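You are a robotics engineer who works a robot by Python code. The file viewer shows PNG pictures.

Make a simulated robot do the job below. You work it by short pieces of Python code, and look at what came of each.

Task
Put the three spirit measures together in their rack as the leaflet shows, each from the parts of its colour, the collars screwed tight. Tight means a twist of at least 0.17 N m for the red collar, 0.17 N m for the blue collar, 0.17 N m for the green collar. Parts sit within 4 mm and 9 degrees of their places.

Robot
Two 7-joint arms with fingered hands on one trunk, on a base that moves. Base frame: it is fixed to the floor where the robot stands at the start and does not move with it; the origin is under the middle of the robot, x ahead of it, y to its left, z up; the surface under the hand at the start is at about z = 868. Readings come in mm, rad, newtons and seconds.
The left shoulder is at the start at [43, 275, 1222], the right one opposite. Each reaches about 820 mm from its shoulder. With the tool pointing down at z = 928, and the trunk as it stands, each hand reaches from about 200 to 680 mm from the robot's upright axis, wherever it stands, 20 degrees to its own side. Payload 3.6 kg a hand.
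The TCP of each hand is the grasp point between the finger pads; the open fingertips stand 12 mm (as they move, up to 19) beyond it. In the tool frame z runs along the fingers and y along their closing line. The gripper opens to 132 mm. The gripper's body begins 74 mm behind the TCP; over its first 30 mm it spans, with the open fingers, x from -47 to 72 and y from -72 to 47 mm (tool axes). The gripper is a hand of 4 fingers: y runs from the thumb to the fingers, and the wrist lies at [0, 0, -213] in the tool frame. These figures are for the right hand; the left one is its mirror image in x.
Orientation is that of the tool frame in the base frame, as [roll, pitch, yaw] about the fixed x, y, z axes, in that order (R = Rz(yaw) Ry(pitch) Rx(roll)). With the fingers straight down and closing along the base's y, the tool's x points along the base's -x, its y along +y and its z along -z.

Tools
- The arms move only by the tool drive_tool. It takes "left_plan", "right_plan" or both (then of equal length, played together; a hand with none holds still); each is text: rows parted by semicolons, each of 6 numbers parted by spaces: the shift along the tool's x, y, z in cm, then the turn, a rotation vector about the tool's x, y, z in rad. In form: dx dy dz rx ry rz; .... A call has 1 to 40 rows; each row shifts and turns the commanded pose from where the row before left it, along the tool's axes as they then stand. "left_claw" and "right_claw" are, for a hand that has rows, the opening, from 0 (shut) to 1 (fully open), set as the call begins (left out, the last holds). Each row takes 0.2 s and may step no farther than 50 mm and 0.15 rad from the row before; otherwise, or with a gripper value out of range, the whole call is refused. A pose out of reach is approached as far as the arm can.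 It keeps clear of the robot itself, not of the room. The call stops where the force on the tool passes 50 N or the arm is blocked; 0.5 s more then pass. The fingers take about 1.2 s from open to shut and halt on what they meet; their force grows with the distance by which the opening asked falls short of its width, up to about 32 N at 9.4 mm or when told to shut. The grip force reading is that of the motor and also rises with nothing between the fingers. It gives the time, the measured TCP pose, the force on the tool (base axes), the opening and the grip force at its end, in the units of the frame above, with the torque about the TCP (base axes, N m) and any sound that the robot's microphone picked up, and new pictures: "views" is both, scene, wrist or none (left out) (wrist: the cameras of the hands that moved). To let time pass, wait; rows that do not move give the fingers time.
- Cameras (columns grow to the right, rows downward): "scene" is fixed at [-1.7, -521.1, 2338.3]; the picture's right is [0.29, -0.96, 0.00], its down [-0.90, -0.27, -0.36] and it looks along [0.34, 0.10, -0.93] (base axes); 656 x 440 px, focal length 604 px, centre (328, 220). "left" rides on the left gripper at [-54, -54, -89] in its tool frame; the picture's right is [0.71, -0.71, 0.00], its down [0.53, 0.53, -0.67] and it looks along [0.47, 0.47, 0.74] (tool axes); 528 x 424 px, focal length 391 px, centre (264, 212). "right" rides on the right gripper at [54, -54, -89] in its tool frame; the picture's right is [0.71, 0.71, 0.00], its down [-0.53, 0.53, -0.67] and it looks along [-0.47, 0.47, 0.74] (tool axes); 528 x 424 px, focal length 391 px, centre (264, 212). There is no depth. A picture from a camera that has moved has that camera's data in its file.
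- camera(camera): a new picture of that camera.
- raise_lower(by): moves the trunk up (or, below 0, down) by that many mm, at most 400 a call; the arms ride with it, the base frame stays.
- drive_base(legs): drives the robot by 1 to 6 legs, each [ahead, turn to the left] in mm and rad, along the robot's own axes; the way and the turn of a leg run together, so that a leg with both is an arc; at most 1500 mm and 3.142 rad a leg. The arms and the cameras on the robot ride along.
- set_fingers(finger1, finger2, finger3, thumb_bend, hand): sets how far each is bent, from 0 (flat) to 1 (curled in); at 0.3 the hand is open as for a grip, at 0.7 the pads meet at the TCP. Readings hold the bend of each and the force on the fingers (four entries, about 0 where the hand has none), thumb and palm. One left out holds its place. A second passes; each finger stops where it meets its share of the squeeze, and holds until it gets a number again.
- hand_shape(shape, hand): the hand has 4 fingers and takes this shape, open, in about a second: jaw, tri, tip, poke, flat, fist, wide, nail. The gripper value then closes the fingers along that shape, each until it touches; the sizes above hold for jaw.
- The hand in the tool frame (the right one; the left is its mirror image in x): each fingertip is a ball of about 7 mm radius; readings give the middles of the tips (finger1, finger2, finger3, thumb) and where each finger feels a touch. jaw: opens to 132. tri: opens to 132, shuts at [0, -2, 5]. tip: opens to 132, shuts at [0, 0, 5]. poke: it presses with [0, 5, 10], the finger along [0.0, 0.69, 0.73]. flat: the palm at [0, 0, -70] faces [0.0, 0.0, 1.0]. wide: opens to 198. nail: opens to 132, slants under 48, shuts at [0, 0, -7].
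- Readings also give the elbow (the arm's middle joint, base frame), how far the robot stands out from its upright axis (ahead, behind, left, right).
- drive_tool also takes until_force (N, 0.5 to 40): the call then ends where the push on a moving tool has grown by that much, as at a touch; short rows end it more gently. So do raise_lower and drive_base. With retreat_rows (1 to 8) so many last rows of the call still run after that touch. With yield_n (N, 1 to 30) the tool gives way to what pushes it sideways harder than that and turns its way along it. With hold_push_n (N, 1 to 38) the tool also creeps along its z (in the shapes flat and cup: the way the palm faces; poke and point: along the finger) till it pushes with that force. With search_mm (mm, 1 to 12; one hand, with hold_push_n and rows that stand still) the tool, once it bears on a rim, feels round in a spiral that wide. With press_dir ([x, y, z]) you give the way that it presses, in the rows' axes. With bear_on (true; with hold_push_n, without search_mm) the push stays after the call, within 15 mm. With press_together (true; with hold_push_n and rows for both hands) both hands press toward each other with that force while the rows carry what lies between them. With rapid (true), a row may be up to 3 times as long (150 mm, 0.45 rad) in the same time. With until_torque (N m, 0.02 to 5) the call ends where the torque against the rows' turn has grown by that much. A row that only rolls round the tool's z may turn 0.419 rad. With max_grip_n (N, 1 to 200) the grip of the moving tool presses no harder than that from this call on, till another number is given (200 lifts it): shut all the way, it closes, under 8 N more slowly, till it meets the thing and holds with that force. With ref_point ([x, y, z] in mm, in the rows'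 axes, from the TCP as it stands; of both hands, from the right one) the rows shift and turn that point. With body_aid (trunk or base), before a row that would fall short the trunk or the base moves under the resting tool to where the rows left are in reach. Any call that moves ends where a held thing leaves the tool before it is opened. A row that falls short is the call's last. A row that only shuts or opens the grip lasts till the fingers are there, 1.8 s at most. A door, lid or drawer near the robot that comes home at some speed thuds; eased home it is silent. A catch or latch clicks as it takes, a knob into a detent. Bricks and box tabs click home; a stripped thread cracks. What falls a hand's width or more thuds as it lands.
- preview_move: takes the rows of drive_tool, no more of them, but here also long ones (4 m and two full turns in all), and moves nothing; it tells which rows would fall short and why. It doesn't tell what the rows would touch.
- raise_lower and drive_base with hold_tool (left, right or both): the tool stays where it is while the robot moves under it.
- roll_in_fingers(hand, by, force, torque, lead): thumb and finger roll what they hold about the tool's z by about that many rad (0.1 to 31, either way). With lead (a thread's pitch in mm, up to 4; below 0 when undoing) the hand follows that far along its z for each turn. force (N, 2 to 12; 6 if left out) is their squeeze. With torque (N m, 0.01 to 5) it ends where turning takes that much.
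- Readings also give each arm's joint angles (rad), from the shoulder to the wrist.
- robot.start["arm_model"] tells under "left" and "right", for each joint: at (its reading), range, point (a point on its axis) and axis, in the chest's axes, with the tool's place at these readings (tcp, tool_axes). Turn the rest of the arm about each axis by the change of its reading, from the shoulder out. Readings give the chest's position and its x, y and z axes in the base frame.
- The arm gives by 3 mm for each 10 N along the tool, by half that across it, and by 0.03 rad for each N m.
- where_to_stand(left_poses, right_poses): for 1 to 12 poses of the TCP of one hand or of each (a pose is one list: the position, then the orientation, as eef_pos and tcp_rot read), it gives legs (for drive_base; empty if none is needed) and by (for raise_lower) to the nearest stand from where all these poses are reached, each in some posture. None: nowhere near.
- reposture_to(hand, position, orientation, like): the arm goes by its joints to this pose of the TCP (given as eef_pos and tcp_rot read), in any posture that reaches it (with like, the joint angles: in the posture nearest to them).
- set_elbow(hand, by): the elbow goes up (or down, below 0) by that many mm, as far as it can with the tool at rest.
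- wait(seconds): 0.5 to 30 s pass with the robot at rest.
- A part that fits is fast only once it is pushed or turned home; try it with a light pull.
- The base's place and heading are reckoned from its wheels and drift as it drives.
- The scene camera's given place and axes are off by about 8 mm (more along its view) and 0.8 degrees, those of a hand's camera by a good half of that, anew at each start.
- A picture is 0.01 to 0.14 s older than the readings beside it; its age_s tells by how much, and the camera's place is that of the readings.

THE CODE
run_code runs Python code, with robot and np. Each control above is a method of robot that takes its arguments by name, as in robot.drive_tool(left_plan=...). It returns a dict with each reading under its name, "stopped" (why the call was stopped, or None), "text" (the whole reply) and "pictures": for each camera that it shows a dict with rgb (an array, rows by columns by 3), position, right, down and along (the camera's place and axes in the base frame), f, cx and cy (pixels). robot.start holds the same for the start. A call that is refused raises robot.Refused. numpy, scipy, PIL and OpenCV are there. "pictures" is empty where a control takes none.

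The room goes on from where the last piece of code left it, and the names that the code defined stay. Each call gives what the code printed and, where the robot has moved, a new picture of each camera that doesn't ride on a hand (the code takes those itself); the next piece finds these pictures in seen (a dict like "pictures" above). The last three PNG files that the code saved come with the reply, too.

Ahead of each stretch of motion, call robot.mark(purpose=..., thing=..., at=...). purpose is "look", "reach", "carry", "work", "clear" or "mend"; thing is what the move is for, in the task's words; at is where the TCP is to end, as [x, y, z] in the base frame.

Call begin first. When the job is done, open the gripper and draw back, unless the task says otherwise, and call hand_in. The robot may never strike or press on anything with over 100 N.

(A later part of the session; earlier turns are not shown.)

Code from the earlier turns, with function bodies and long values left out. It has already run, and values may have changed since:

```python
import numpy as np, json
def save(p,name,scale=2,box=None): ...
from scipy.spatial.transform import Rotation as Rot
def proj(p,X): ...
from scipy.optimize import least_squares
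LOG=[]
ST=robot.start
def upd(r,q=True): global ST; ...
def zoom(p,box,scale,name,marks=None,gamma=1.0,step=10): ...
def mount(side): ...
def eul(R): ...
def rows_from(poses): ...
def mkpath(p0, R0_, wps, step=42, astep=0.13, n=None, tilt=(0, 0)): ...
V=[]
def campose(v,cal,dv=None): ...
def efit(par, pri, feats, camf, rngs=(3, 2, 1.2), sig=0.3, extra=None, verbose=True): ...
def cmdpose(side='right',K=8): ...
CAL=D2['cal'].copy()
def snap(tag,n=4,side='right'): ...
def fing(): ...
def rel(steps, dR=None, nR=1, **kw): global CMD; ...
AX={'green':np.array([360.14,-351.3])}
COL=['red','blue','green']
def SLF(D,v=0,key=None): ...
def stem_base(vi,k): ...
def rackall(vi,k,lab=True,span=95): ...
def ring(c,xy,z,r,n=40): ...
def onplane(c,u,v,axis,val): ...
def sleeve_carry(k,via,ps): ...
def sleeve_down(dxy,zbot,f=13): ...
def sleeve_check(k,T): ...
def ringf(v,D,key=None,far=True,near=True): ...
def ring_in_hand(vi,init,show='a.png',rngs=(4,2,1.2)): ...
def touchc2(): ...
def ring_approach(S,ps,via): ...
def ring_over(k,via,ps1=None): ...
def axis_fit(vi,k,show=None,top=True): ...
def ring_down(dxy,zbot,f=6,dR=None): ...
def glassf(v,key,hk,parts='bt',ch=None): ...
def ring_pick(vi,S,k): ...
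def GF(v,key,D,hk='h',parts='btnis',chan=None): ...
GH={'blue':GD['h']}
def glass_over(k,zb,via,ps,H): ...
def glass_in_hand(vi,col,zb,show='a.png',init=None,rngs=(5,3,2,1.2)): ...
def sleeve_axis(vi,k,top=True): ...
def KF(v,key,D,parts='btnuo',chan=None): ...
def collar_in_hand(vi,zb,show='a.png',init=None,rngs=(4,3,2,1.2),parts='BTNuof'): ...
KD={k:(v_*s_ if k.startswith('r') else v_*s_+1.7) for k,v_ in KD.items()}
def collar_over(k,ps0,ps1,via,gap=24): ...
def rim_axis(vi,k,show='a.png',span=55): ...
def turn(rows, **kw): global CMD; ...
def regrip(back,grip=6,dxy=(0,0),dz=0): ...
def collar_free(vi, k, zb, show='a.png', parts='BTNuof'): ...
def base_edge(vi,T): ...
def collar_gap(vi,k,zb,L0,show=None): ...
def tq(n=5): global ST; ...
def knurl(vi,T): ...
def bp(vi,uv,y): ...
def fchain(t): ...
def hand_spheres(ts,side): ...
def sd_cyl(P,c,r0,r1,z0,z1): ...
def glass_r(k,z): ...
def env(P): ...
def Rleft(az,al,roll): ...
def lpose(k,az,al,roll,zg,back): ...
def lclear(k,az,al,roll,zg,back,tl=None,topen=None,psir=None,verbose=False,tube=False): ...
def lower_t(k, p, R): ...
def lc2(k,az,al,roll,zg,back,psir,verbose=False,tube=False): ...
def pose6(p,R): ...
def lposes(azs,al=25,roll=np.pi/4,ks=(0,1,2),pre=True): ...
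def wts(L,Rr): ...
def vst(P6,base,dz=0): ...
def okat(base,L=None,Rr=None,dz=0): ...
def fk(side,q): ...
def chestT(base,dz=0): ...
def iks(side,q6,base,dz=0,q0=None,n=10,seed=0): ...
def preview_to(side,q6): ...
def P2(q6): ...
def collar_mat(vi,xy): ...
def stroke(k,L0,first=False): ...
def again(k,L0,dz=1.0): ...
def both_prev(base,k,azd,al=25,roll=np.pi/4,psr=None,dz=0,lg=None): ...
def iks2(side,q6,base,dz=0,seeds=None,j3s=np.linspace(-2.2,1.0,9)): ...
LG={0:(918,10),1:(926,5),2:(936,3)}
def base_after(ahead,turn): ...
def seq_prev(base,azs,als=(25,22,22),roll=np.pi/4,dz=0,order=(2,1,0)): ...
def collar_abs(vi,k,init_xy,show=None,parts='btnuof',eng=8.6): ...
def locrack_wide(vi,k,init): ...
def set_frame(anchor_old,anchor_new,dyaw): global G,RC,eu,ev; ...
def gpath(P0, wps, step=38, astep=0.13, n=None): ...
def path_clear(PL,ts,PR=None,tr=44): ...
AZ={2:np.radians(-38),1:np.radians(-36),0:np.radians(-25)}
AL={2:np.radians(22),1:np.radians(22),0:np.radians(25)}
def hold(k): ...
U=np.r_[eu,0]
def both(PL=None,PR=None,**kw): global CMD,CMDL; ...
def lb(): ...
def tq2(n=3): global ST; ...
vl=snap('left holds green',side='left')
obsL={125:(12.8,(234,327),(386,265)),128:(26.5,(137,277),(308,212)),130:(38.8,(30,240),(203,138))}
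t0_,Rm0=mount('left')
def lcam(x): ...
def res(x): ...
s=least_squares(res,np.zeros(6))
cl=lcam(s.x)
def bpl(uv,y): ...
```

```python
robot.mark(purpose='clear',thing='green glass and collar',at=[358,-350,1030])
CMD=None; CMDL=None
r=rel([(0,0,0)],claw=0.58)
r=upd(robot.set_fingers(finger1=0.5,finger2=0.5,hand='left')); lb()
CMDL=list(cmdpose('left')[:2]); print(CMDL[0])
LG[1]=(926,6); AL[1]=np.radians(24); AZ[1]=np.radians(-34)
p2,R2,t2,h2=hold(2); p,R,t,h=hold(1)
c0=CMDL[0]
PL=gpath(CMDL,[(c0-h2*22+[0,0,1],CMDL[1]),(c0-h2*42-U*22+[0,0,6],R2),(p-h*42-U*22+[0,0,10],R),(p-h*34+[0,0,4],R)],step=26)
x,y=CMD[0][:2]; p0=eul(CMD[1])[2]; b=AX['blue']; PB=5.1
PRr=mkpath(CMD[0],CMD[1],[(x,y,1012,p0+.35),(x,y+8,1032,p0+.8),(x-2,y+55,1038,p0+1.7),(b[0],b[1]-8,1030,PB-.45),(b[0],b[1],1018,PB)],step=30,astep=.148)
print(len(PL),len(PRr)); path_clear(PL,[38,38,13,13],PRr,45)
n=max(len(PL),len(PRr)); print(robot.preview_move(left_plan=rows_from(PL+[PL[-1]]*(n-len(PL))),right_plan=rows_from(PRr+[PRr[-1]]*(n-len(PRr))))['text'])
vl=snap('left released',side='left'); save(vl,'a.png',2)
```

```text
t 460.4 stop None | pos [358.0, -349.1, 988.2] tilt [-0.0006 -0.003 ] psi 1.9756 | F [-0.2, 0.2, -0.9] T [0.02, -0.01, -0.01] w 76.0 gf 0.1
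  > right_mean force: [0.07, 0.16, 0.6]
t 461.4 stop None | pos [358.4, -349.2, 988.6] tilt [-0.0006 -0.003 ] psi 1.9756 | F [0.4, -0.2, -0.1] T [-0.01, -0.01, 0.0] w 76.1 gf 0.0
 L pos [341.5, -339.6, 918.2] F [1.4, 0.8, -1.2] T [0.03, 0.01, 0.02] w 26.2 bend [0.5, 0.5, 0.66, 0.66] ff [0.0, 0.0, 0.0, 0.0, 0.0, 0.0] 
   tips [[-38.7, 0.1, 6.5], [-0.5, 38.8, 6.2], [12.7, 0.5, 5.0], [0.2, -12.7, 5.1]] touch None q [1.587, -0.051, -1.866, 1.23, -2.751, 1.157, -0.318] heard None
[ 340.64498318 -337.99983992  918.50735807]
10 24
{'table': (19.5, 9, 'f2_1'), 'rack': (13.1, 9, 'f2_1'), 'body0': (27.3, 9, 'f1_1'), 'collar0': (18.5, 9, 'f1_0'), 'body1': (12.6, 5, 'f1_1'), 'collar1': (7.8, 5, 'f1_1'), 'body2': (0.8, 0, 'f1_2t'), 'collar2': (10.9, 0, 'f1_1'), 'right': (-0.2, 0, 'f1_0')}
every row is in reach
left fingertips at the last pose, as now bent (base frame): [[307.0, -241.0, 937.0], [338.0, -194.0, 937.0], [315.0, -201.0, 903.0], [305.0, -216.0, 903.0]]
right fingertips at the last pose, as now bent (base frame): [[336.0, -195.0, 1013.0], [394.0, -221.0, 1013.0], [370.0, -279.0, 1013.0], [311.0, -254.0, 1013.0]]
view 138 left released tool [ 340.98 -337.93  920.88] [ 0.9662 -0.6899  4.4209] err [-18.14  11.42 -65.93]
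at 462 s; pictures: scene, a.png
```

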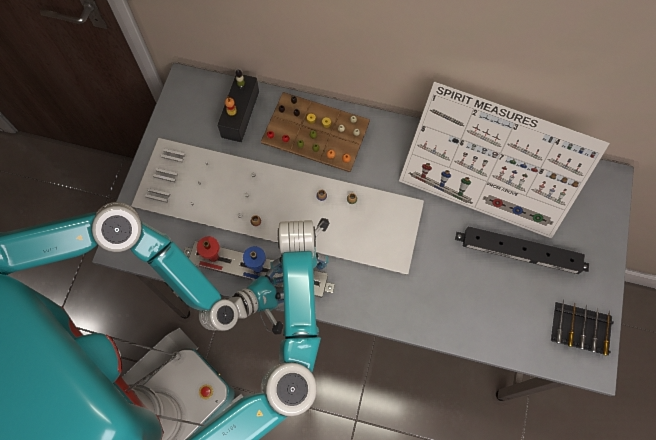

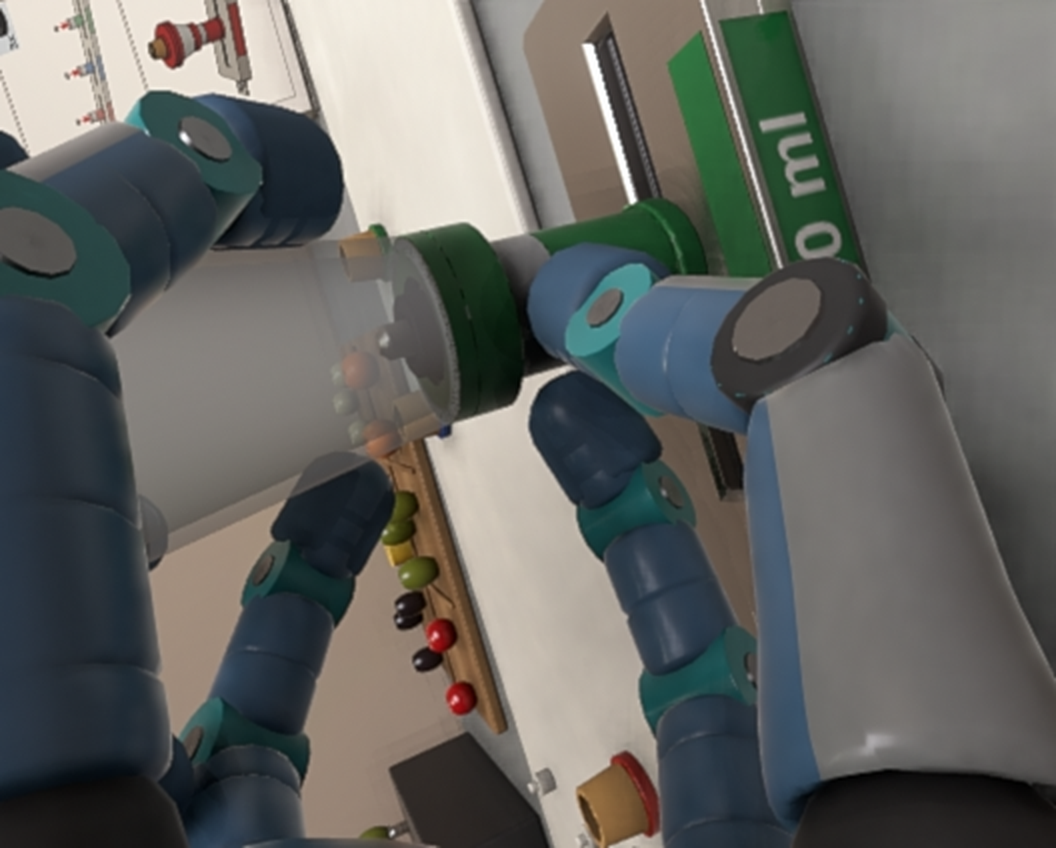

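```python
PL=gpath(CMDL,[(c0-h2*22+[0,0,1],CMDL[1]),(c0-h2*40-U*30+[0,0,4],R2),(p-h*36-U*26+[0,0,6],R),(p-h*34+[0,0,4],R)],step=17)
PRr=mkpath(CMD[0],CMD[1],[(x,y,1008,p0+.05),(x,y+6,1032,p0+.6),(x-2,y+55,1038,p0+1.6),(b[0],b[1]-8,1030,PB-.45),(b[0],b[1],1018,PB)],step=30,astep=.148)
print(len(PL),len(PRr)); path_clear(PL,[38,38,13,13],PRr,45)
robot.mark(purpose='reach',thing='blue collar and glass',at=[*b,973])
r=both(PL,PRr)
v=snap('above blue'); vi=len(V)-1; save(v,'b.png',2); print(ST['right_joint angles'])
bb,T=collar_abs(vi,1,AX['blue'],show='a.png',eng=8.0)
```

```text
14 24
{'table': (19.5, 13, 'f2_1'), 'rack': (13.1, 13, 'f2_1'), 'body0': (27.3, 13, 'f1_1'), 'collar0': (18.5, 13, 'f1_0'), 'body1': (15.4, 8, 'f1_1'), 'collar1': (10.5, 8, 'f1_1'), 'body2': (0.8, 0, 'f1_2t'), 'collar2': (10.9, 0, 'f1_1'), 'right': (-0.2, 0, 'f1_0')}
t 466.8 stop None | pos [351.9, -235.5, 1018.8] tilt [-0.0026  0.004 ] psi -1.1826 | F [0.0, 0.7, 0.2] T [0.0, 0.0, -0.01] w 76.1 gf 0.0
 L pos [308.8, -207.7, 916.2] F [-0.1, 1.2, -0.5] T [-0.01, 0.01, 0.01] w 26.8 bend [0.5, 0.5, 0.66, 0.66] ff [0.0, 0.0, 0.1, 0.0, 0.0, 0.1] 
   tips [[-39.5, 0.3, 6.0], [0.1, 39.3, 4.5], [12.7, 0.5, 5.0], [0.2, -12.7, 5.1]] touch None q [1.733, 0.044, -2.068, 1.796, -2.691, 1.546, 0.122] heard None
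view 139 above blue tool [ 352.12 -236.22 1018.49] [-0.0026  0.0038  5.1012] err [-0.67  0.95  0.49]
[1.499, 0.405, -1.124, 1.26, -1.66, 1.688, -2.889]
collar bottom [ 355.62 -235.81  955.04] axis [-0.0851 -0.0332  0.9958] in tool [-1.19  3.56 63.44]
at 467 s; pictures: scene, b.png, a.png
```

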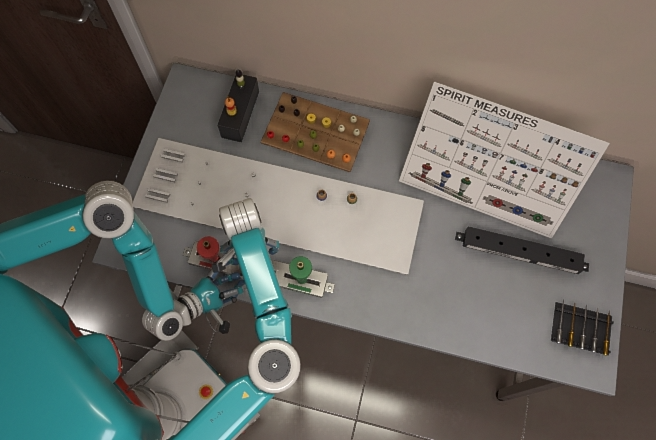

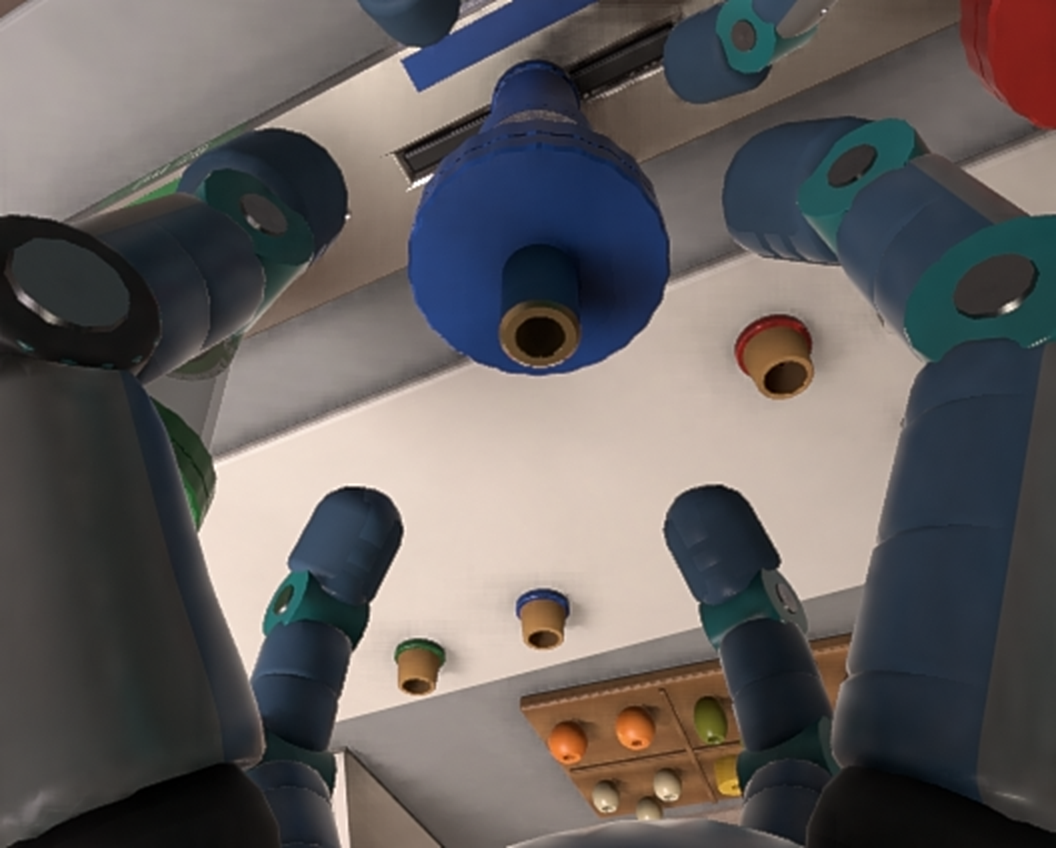

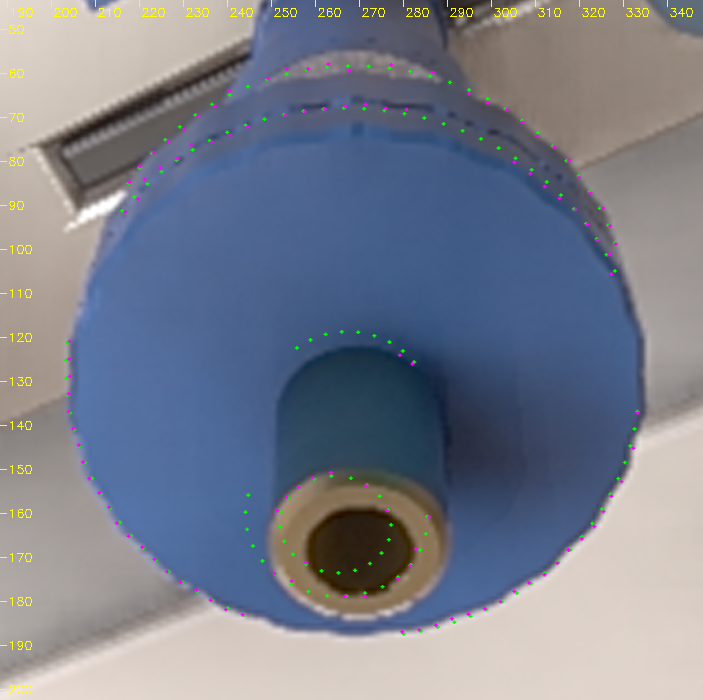

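```python
def collar_abs(vi,k,init_xy,show=None,parts='btnuof',eng=8.6):
    tp,tR=V[vi]['tp'],V[vi]['tR']; best=None
    for dx,dy in((0,0),(2.5,0),(-2.5,0),(0,2.5),(0,-2.5)):
        c0=np.array(init_xy)+[dx,dy]; z0=909.8+GH[COL[k]]-eng; cam=campose(V[vi],CAL); 
        F=[(0,lambda d,c,fn=fn:tuple(P+np.r_[d['c'],d['z']] for P in fn(d,dict(c,position=c['position']-np.r_[d['c'],d['z']]))),o) for _,fn,o in KF(0,None,KD,parts)]
        d,info=efit(dict(c=c0,z=z0),dict(c=(c0,4),z=(z0,.5)),F,lambda d,v:cam,rngs=(6,4,3,2,1.2),verbose=False)
        rr=np.concatenate(info['r']); sc=(np.abs(rr)<.5).sum()
        if best is None or sc>best[0]: best=(sc,d,info)
    sc,d,info=best; print('collar',d['c'].round(2),round(d['z'],2),'inliers',sc,'from tool',(d['c']-tp[:2]).round(2))
    if show:
        m=info['marks'][0][0]; x0,y0=m.min(0)-15; x1,y1=m.max(0)+15; zoom(V[vi],(x0,y0,x1,y1),4,show,info['marks'][0],0.6)
    return np.r_[d['c'],d['z']]
bb=collar_abs(139,1,[354.5,-235.8],show='a.png',eng=8.0)
for vi,k in((124,2),(123,2)): collar_abs(vi,k,AX['green'] if vi==124 else [360.7,-350.3])
```

```text
collar [ 355.08 -235.9 ] 955.93 inliers 120 from tool [2.97 0.32]
collar [ 358.01 -350.99] 971.03 inliers 105 from tool [3.68 4.1 ]
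collar [ 360.95 -350.11] 971.29 inliers 112 from tool [0.76 1.45]
at 467 s; pictures: a.png
```

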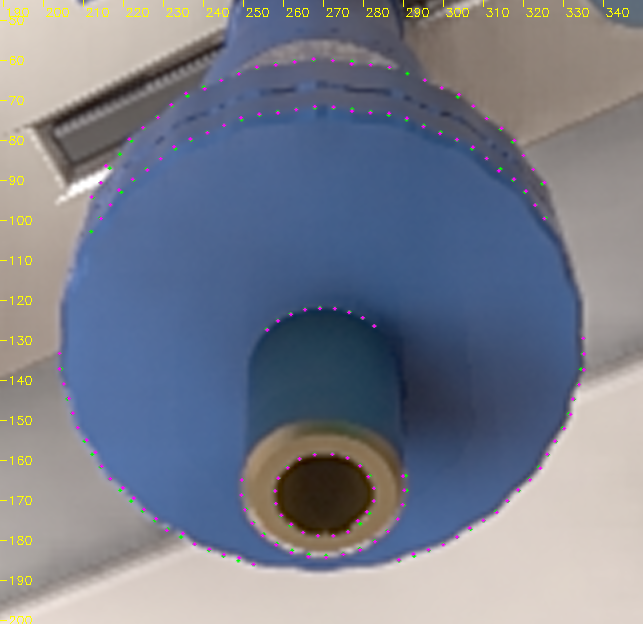

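```python
tg=np.array([354.0,-236.2,972.0])
PRr=mkpath(CMD[0],CMD[1],[(tg[0],tg[1],1000,5.05),(*tg,5.05)],step=16)
path_clear([CMDL]*len(PRr),[39,39,13,13],PRr,42)
r=both(None,PRr,right_claw=0.48)
v=snap('at blue'); vi=len(V)-1; T,d=collar_gap(vi,1,16.3,45)
sh=V[vi]['tR']@np.r_[T[0][:2]-[0.2,.35],0]; print('offset',sh)
```

```text
{'table': (19.5, 4, 'f2_1'), 'rack': (13.1, 4, 'f2_1'), 'body0': (27.2, 4, 'f1_1'), 'collar0': (18.3, 4, 'f1_0'), 'body1': (20.8, 0, 'f1_2t'), 'collar1': (20.3, 0, 'f1_2t'), 'right': (6.3, 4, 'f1_1')}
t 468.0 stop None | pos [353.6, -236.3, 971.0] tilt [-0.0036 -0.004 ] psi -1.2326 | F [-0.1, -1.0, 0.2] T [-0.01, 0.01, 0.0] w 62.9 gf 0.0
 L pos [308.9, -207.7, 916.3] F [-1.0, -0.4, 0.2] T [-0.01, -0.01, 0.02] w 26.8 bend [0.5, 0.5, 0.66, 0.66] ff [0.1, 0.0, 0.0, 0.0, 0.1, 0.0] 
   tips [[-39.5, 0.3, 6.0], [0.1, 39.3, 4.5], [12.7, 0.5, 5.0], [0.2, -12.7, 5.1]] touch None q [1.733, 0.044, -2.068, 1.796, -2.691, 1.546, 0.122] heard None
view 140 at blue tool [ 354.39 -236.71  970.92] [-0.0035 -0.0041  5.0518] err [ 0.39 -0.51 -1.08]
140 [-0.21  1.78 16.12] [-0.0058 -0.0078 -1.    ] {'L': np.float64(45.132), 'k': array([0.003, 0.002])} 0.11 [9, 9, 23, 28] engaged 7.83
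offset [ 1.48791066  0.09186295 -0.00333994]
at 468 s; pictures: scene
```

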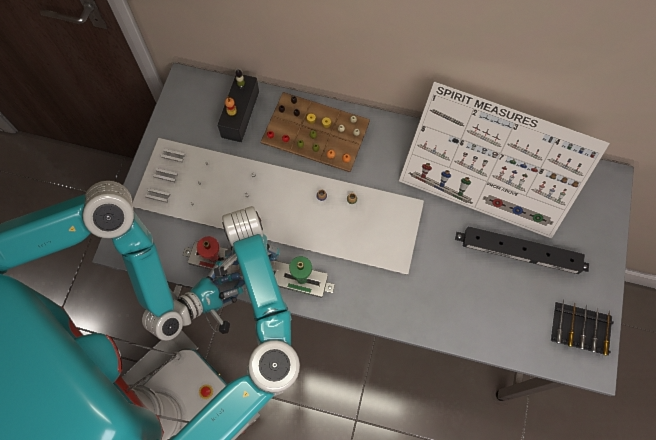

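```python
r=rel([(1.0,0.1,0.6),(0,0,0),(0,0,0)],claw=0,max_grip_n=11); fing()
robot.mark(purpose='work',thing='blue collar and glass',at=[355,-236,971])
r=turn([(0,0,0,a) for a in [0.15,0.27,0.3,0.3,0.3,0.3,0.25,0.18,0.1]],hold_push_n=2); fing()
v=snap('blue seated'); vi=len(V)-1; save(v,'b.png',2); T,d=collar_gap(vi,1,16,44.4); bc=V[vi]['tp']+V[vi]['tR']@T[0]; print('collar at',bc.round(2))
vl=snap('left pre blue',side='left'); save(vl,'a.png',2)
```

```text
t 469.1 stop None | pos [354.9, -236.8, 973.4] tilt [-0.0036 -0.004 ] psi -1.2326 | F [-0.4, -0.9, -0.1] T [-0.01, -0.01, -0.02] w 46.7 gf 10.8
  > right_mean force: [0.16, 0.06, -0.16]
tips [[29.4, 0.1, 6.1], [0.2, 31.4, 5.3], [-32.2, 0.3, 4.5], [0.0, -30.2, 5.9]] touch [[25.4, 1.1, 6.0], [0.5, 25.4, 5.7], [-26.1, -0.6, 5.0], [-0.5, -25.4, 6.6]] ff [3.2, 3.3, 2.7, 0.1, 3.0, 0.0]
t 471.2 stop None | pos [355.5, -235.7, 972.3] tilt [-0.0026  0.001 ] psi 2.9036 | F [0.9, 0.3, 3.0] T [0.08, -0.02, 0.16] w 46.9 gf 11.0
j7 -0.71 [3.84, -2.269]
tips [[28.8, 0.1, 4.9], [-0.1, 29.5, 4.7], [-30.4, 0.0, 5.4], [0.7, -29.0, 4.7]] touch [[25.4, 1.1, 5.6], [-0.2, 25.3, 4.7], [-26.9, -0.7, 5.1], [0.6, -26.4, 5.4]] ff [10.2, 9.8, 10.6, 0.1, 10.8, 0.0]
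view 141 blue seated tool [ 355.16 -235.99  972.56] [-0.0013  0.0013  2.9035] err None
141 [-0.22  0.32 16.36] [-0.0058 -0.0021 -1.    ] {'L': np.float64(44.612), 'k': array([0.001, 0.   ])} 0.11 [9, 9, 24, 27] engaged 8.35
collar at [ 354.89 -236.23  956.2 ]
view 142 left pre blue tool [ 308.88 -207.52  915.44] [ 1.0056 -0.7049  4.5084] err None
at 471 s; pictures: scene, b.png, a.png
```

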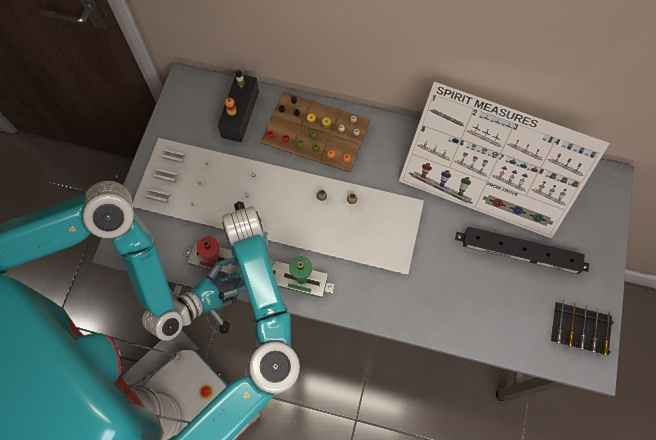

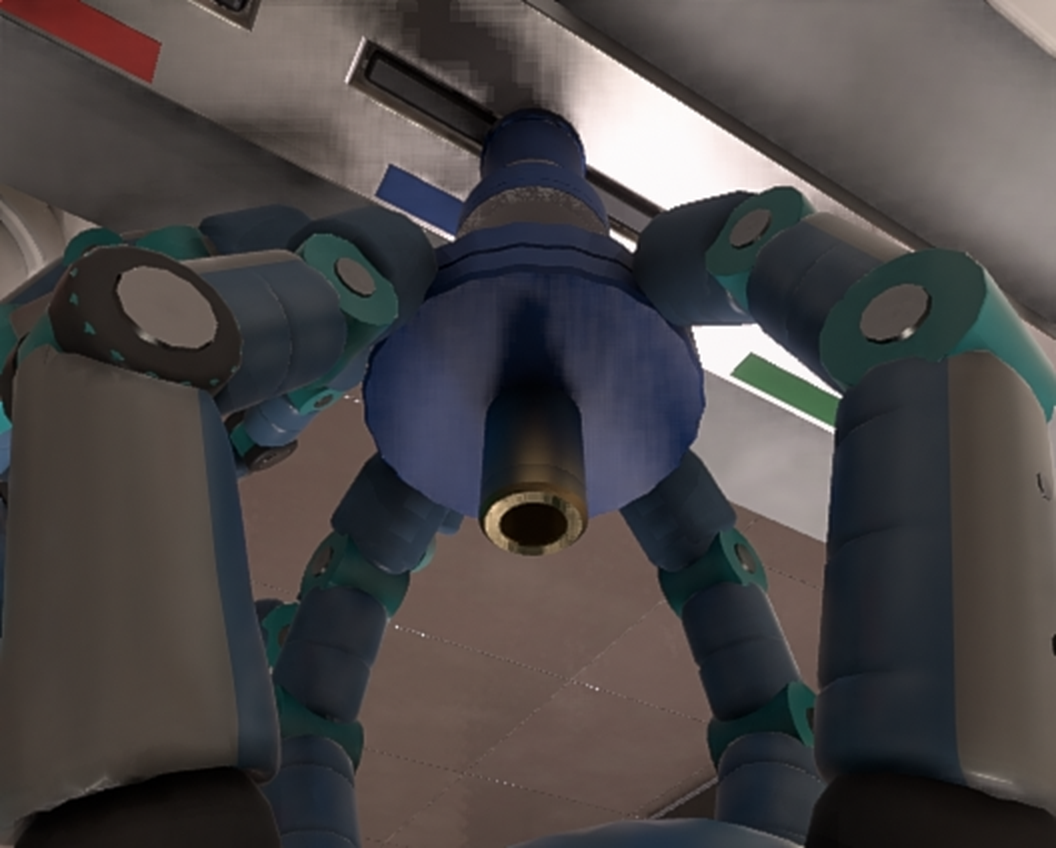

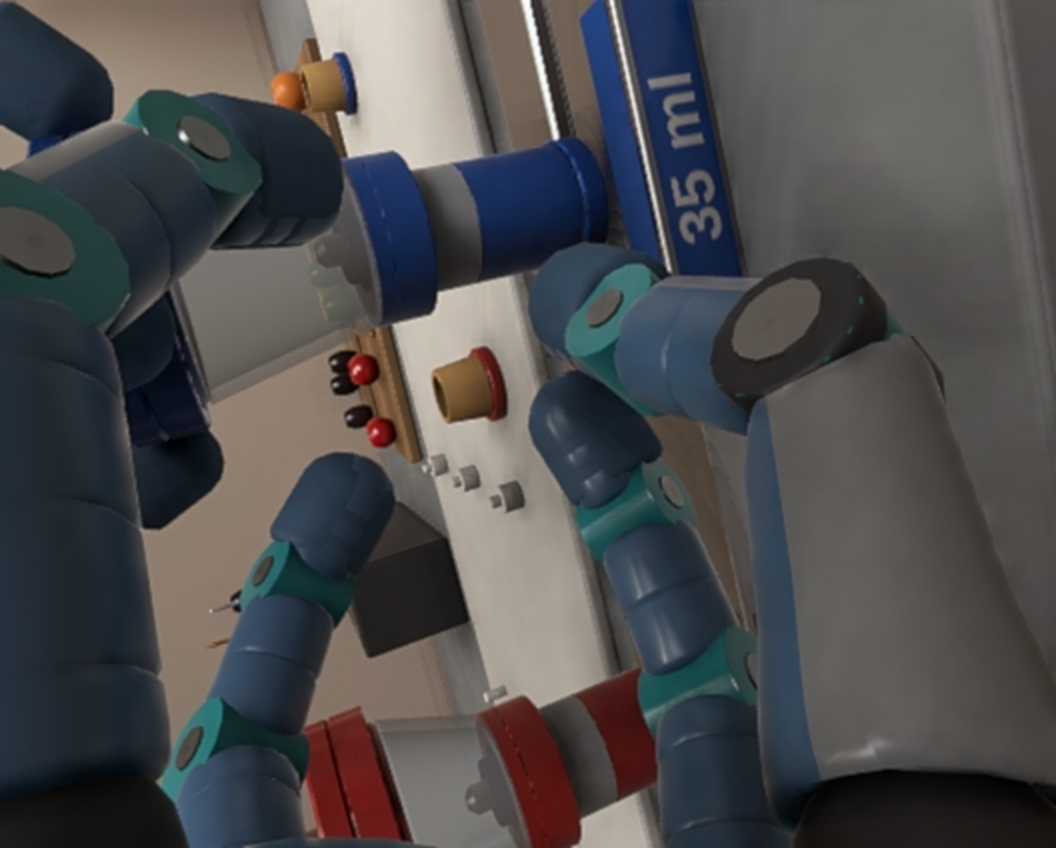

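```python
AX['blue']=np.array([354.7,-236.2])
CMD=list(cmdpose()[:2]); Rnow=[(V[141]['tp'],V[141]['tR'])]
for zg,bk,ald in((926,6,24),(925,6,22),(924,7,22)):
  LG[1]=(zg,bk); AL[1]=np.radians(ald); p,R,t,h=hold(1); PL=gpath(CMDL,[(p-h*16+[0,0,1],R),(p,R)],step=7,astep=.05)
  for tt in(39,35.5,t): print(zg,bk,ald,round(tt,1),end=' '); path_clear(PL,[tt,tt,13,13],Rnow,30)
```

```text
926 6 24 39 {'table': (15.5, 7, 'f2_1'), 'rack': (6.0, 7, 'f2_1'), 'body0': (26.2, 3, 'f1_0'), 'collar0': (17.2, 2, 'f1_0'), 'body1': (0.5, 7, 'f2_2t'), 'collar1': (5.7, 7, 'f1_1'), 'right': (3.9, 7, 'f1_1')}
926 6 24 35.5 {'table': (15.5, 7, 'f2_1'), 'rack': (6.0, 7, 'f2_1'), 'body0': (26.6, 2, 'f1_0'), 'collar0': (18.1, 2, 'f1_0'), 'body1': (0.5, 7, 'f2_2t'), 'collar1': (5.6, 7, 'f1_1'), 'right': (4.8, 7, 'f1_1')}
926 6 24 28.4 {'table': (15.5, 7, 'f2_1'), 'rack': (6.0, 7, 'f2_1'), 'body0': (27.5, 2, 'f1_0'), 'collar0': (20.2, 2, 'f1_0'), 'body1': (-2.3, 7, 'f1_2t'), 'collar1': (6.1, 7, 'f1_1'), 'right': (6.8, 7, 'f1_1')}
925 6 22 39 {'table': (13.7, 7, 'f2_1'), 'rack': (4.2, 7, 'f2_1'), 'body0': (25.3, 3, 'f1_0'), 'collar0': (17.0, 2, 'f1_0'), 'body1': (-0.4, 7, 'f3_2t'), 'collar1': (6.6, 7, 'f1_1'), 'right': (5.3, 7, 'f1_1')}
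925 6 22 35.5 {'table': (13.7, 7, 'f2_1'), 'rack': (4.2, 7, 'f2_1'), 'body0': (25.8, 3, 'f1_0'), 'collar0': (18.0, 2, 'f1_0'), 'body1': (-0.4, 7, 'f3_2t'), 'collar1': (6.7, 7, 'f0_1'), 'right': (6.3, 7, 'f1_1')}
925 6 22 28.1 {'table': (13.7, 7, 'f2_1'), 'rack': (4.2, 7, 'f2_1'), 'body0': (27.0, 3, 'f1_0'), 'collar0': (20.2, 2, 'f1_0'), 'body1': (-2.3, 7, 'f0_2t'), 'collar1': (7.3, 7, 'f0_1'), 'right': (8.4, 7, 'f1_1')}
924 7 22 39 {'table': (13.2, 7, 'f2_1'), 'rack': (3.7, 7, 'f2_1'), 'body0': (25.0, 3, 'f1_0'), 'collar0': (17.0, 2, 'f1_0'), 'body1': (0.3, 7, 'f3_2t'), 'collar1': (7.1, 7, 'f1_1'), 'right': (6.0, 7, 'f1_1')}
924 7 22 35.5 {'table': (13.2, 7, 'f2_1'), 'rack': (3.7, 7, 'f2_1'), 'body0': (25.5, 3, 'f1_0'), 'collar0': (18.0, 2, 'f1_0'), 'body1': (0.3, 7, 'f3_2t'), 'collar1': (7.3, 7, 'f1_1'), 'right': (7.1, 7, 'f1_1')}
924 7 22 27.4 {'table': (13.2, 7, 'f2_1'), 'rack': (3.7, 7, 'f2_1'), 'body0': (26.9, 3, 'f1_0'), 'collar0': (20.4, 2, 'f1_0'), 'body1': (-2.3, 7, 'f0_2t'), 'collar1': (8.1, 7, 'f0_1'), 'right': (9.5, 7, 'f1_1')}
at 471 s; pictures: scene
```

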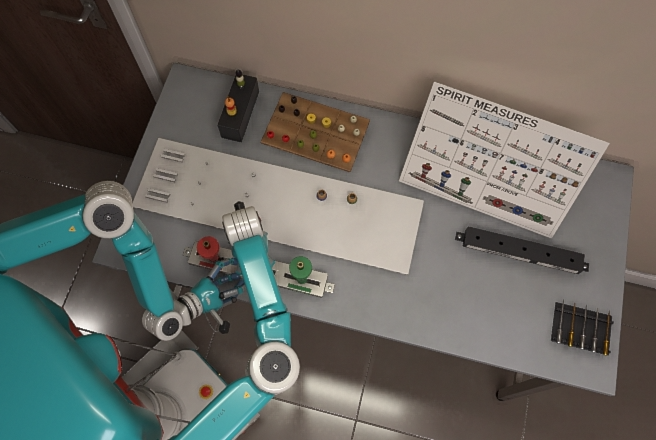

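```python
LG[1]=(925.5,6); AL[1]=np.radians(23); p,R,t,h=hold(1); PL=gpath(CMDL,[(p-h*16+[0,0,1],R),(p,R)],step=7,astep=.05); print(p)
r=both(PL,None,until_force=3)
vl=snap('left at blue',side='left'); save(vl,'a.png',2)
v=snap('right view'); save(v,'b.png',2)
```

```text
[ 339.43267392 -225.90205853  909.04691353]
t 473.3 stop None | pos [355.6, -235.7, 972.3] tilt [-0.0026  0.001 ] psi 2.9016 | F [0.8, 1.0, 3.6] T [0.06, -0.03, 0.08] w 46.9 gf 10.9
 L pos [339.5, -226.5, 910.6] F [-0.2, -0.5, 0.4] T [-0.01, -0.01, -0.02] w 26.8 bend [0.5, 0.5, 0.66, 0.66] ff [0.1, 0.1, 0.0, 0.0, 0.0, 0.1] 
   tips [[-39.5, 0.3, 6.0], [0.1, 39.3, 4.5], [12.7, 0.5, 5.0], [0.2, -12.7, 5.1]] touch None q [1.716, 0.052, -2.096, 1.679, -2.721, 1.449, 0.091] heard None
view 143 left at blue tool [ 339.2  -226.33  911.37] [ 1.0287 -0.7097  4.4914] err [-16.     9.8  -59.34]
view 144 right view tool [ 354.58 -235.36  971.67] [-0.0025  0.0007  2.9024] err [-0.62  0.77  0.97]
at 473 s; pictures: scene, a.png, b.png
```

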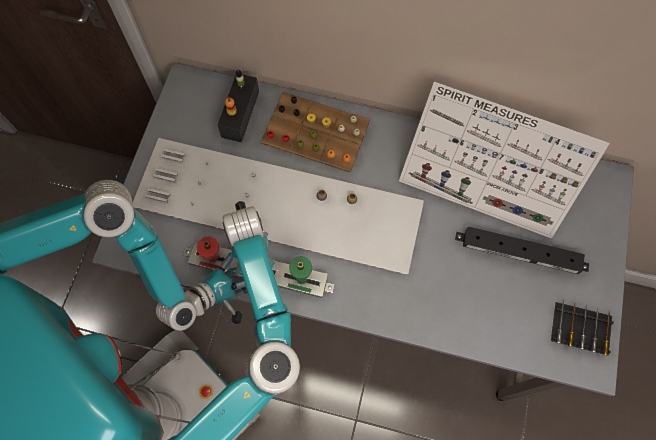

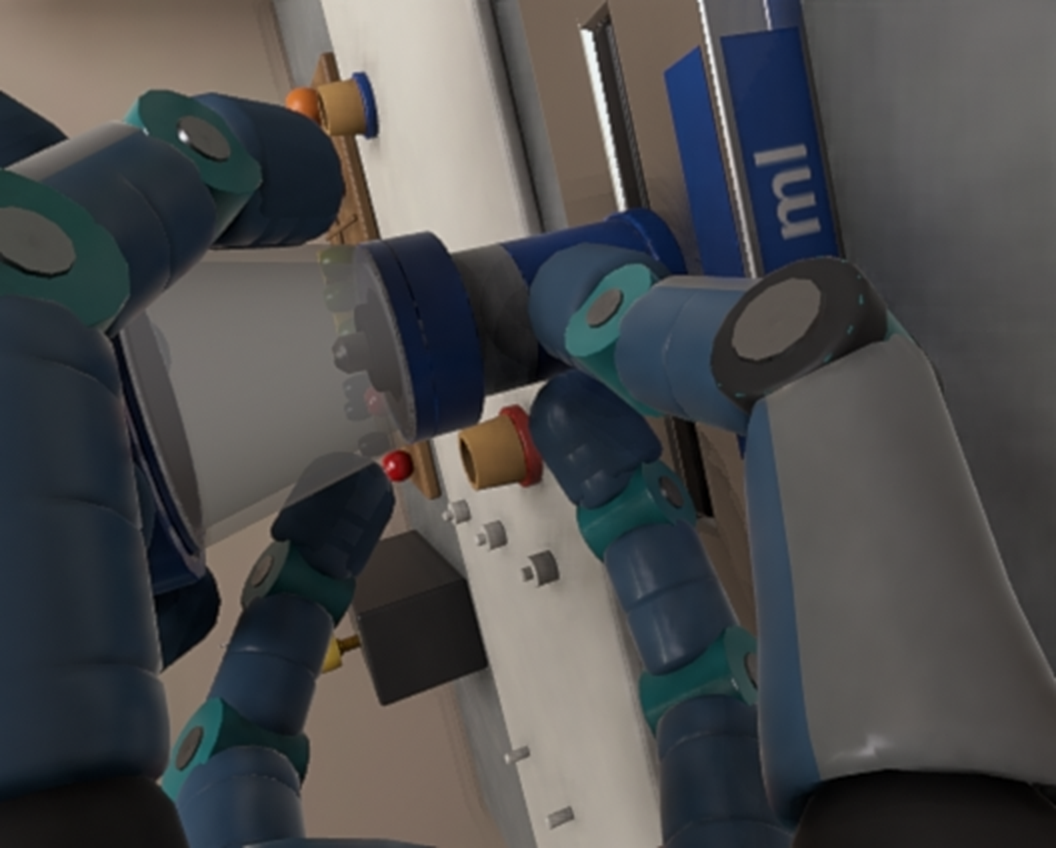

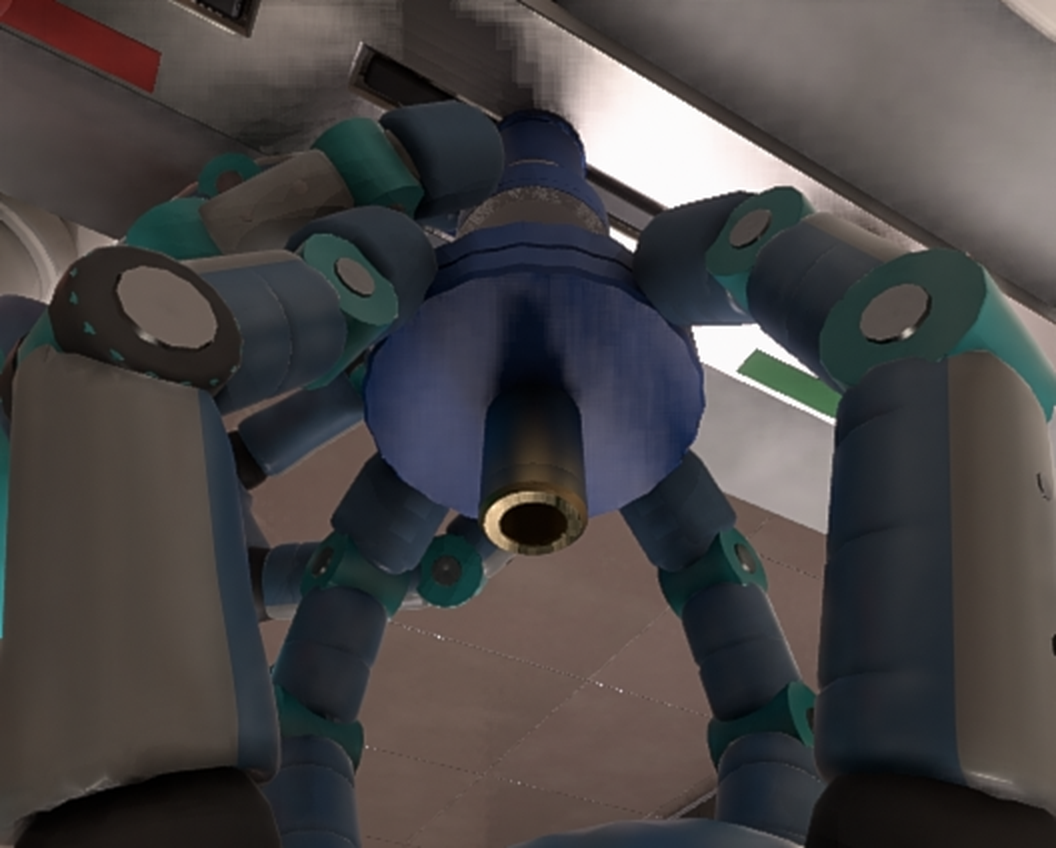

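```python
r=upd(robot.set_fingers(finger1=1.0,finger2=1.0,hand='left')); lb()
last=0
for _ in range(4):
    f=np.mean(r['left_finger forces'][:2])
    if f>8 or (f>2 and f<last+0.25): break
    last=f; r=upd(robot.wait(seconds=0.5)); lb()
vl=snap('left holds blue',side='left'); save(vl,'a.png',2)
```

```text
t 474.7 stop None | pos [355.4, -235.6, 972.2] tilt [-0.0026  0.    ] psi 2.9016 | F [-0.7, 1.3, 2.6] T [0.02, -0.01, 0.08] w 46.9 gf 11.2
 L pos [340.0, -226.8, 911.0] F [1.5, -0.7, 1.4] T [-0.06, -0.01, -0.01] w 14.6 bend [0.58, 0.58, 0.66, 0.66] ff [10.2, 11.1, 0.0, 0.0, 0.0, 0.1] 
   tips [[-26.3, 0.8, 5.1], [-0.1, 27.2, 5.0], [12.7, 0.5, 5.0], [0.2, -12.7, 5.1]] touch [[-23.7, 3.1, 6.0], [-3.0, 24.6, 5.8], None, None] q [1.717, 0.052, -2.096, 1.677, -2.721, 1.447, 0.091] heard None
view 145 left holds blue tool [ 339.7  -226.59  911.76] [ 1.0289 -0.7105  4.4911] err [-15.5    9.54 -58.95]
at 475 s; pictures: scene, a.png
```

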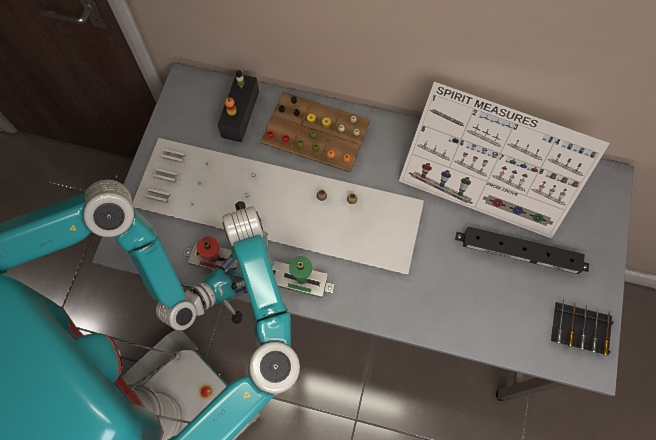

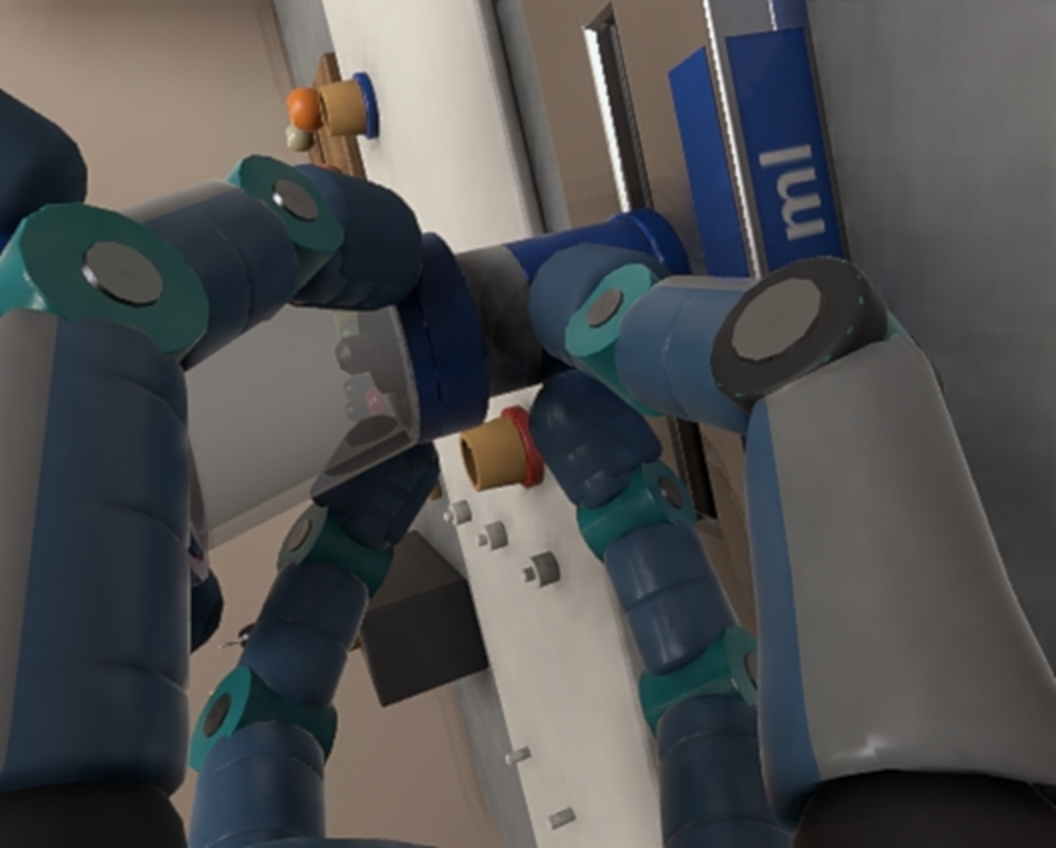

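```python
r=turn([(0,0,0,0.035)]*24,until_torque=0.23); fing(); lb()
tq2(2)
vl=snap('left holds blue',side='left'); save(vl,'a.png',2)
v=snap('blue tight'); save(v,'b.png',2)
```

```text
t 480.8 stop stopped in row 12 (right hand): the torque grew by the amount asked; the commanded pose is now the measured one | pos [353.7, -236.9, 970.9] tilt [-0.0056  0.    ] psi 2.5126 | F [-0.1, 0.8, 3.4] T [0.02, -0.03, 0.22] w 47.5 gf 11.5
  > stopped in row 12 (right hand): the torque grew by the amount asked; the commanded pose is now the measured one
j7 -0.318 [3.491, -2.618]
tips [[28.8, 0.1, 4.9], [-0.1, 29.5, 4.7], [-30.4, 0.0, 5.4], [0.7, -29.0, 4.7]] touch [[25.5, 1.5, 4.6], [0.1, 25.4, 4.2], [-26.8, -0.8, 5.3], [0.4, -24.6, 5.9]] ff [10.4, 9.7, 11.4, 0.0, 11.2, 0.1]
 L pos [339.2, -226.7, 910.9] F [1.3, -1.1, 3.1] T [-0.02, 0.02, -0.17] w 13.9 bend [0.59, 0.57, 0.66, 0.66] ff [13.5, 11.8, 0.4, 0.0, 0.0, 0.0] 
   tips [[-25.5, -0.1, 3.3], [0.2, 27.8, 6.0], [14.3, -0.1, 5.0], [0.2, -12.7, 5.1]] touch [[-23.4, 4.0, 8.9], [-2.6, 25.9, 4.3], None, None] q [1.717, 0.056, -2.1, 1.686, -2.731, 1.442, 0.096] heard None
right Tz [0.22 0.2 ] left Tz [-0.16 -0.14] mean [ 0.21 -0.15] [-0.62, 0.49, 2.45] [1.12, -0.93, 2.5]
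view 146 left holds blue tool [ 339.71 -226.57  911.7 ] [ 1.0279 -0.7123  4.4824] err None
view 147 blue tight tool [ 354.34 -236.42  971.12] [-0.0055 -0.0016  2.5113] err None
at 482 s; pictures: scene, a.png, b.png
```

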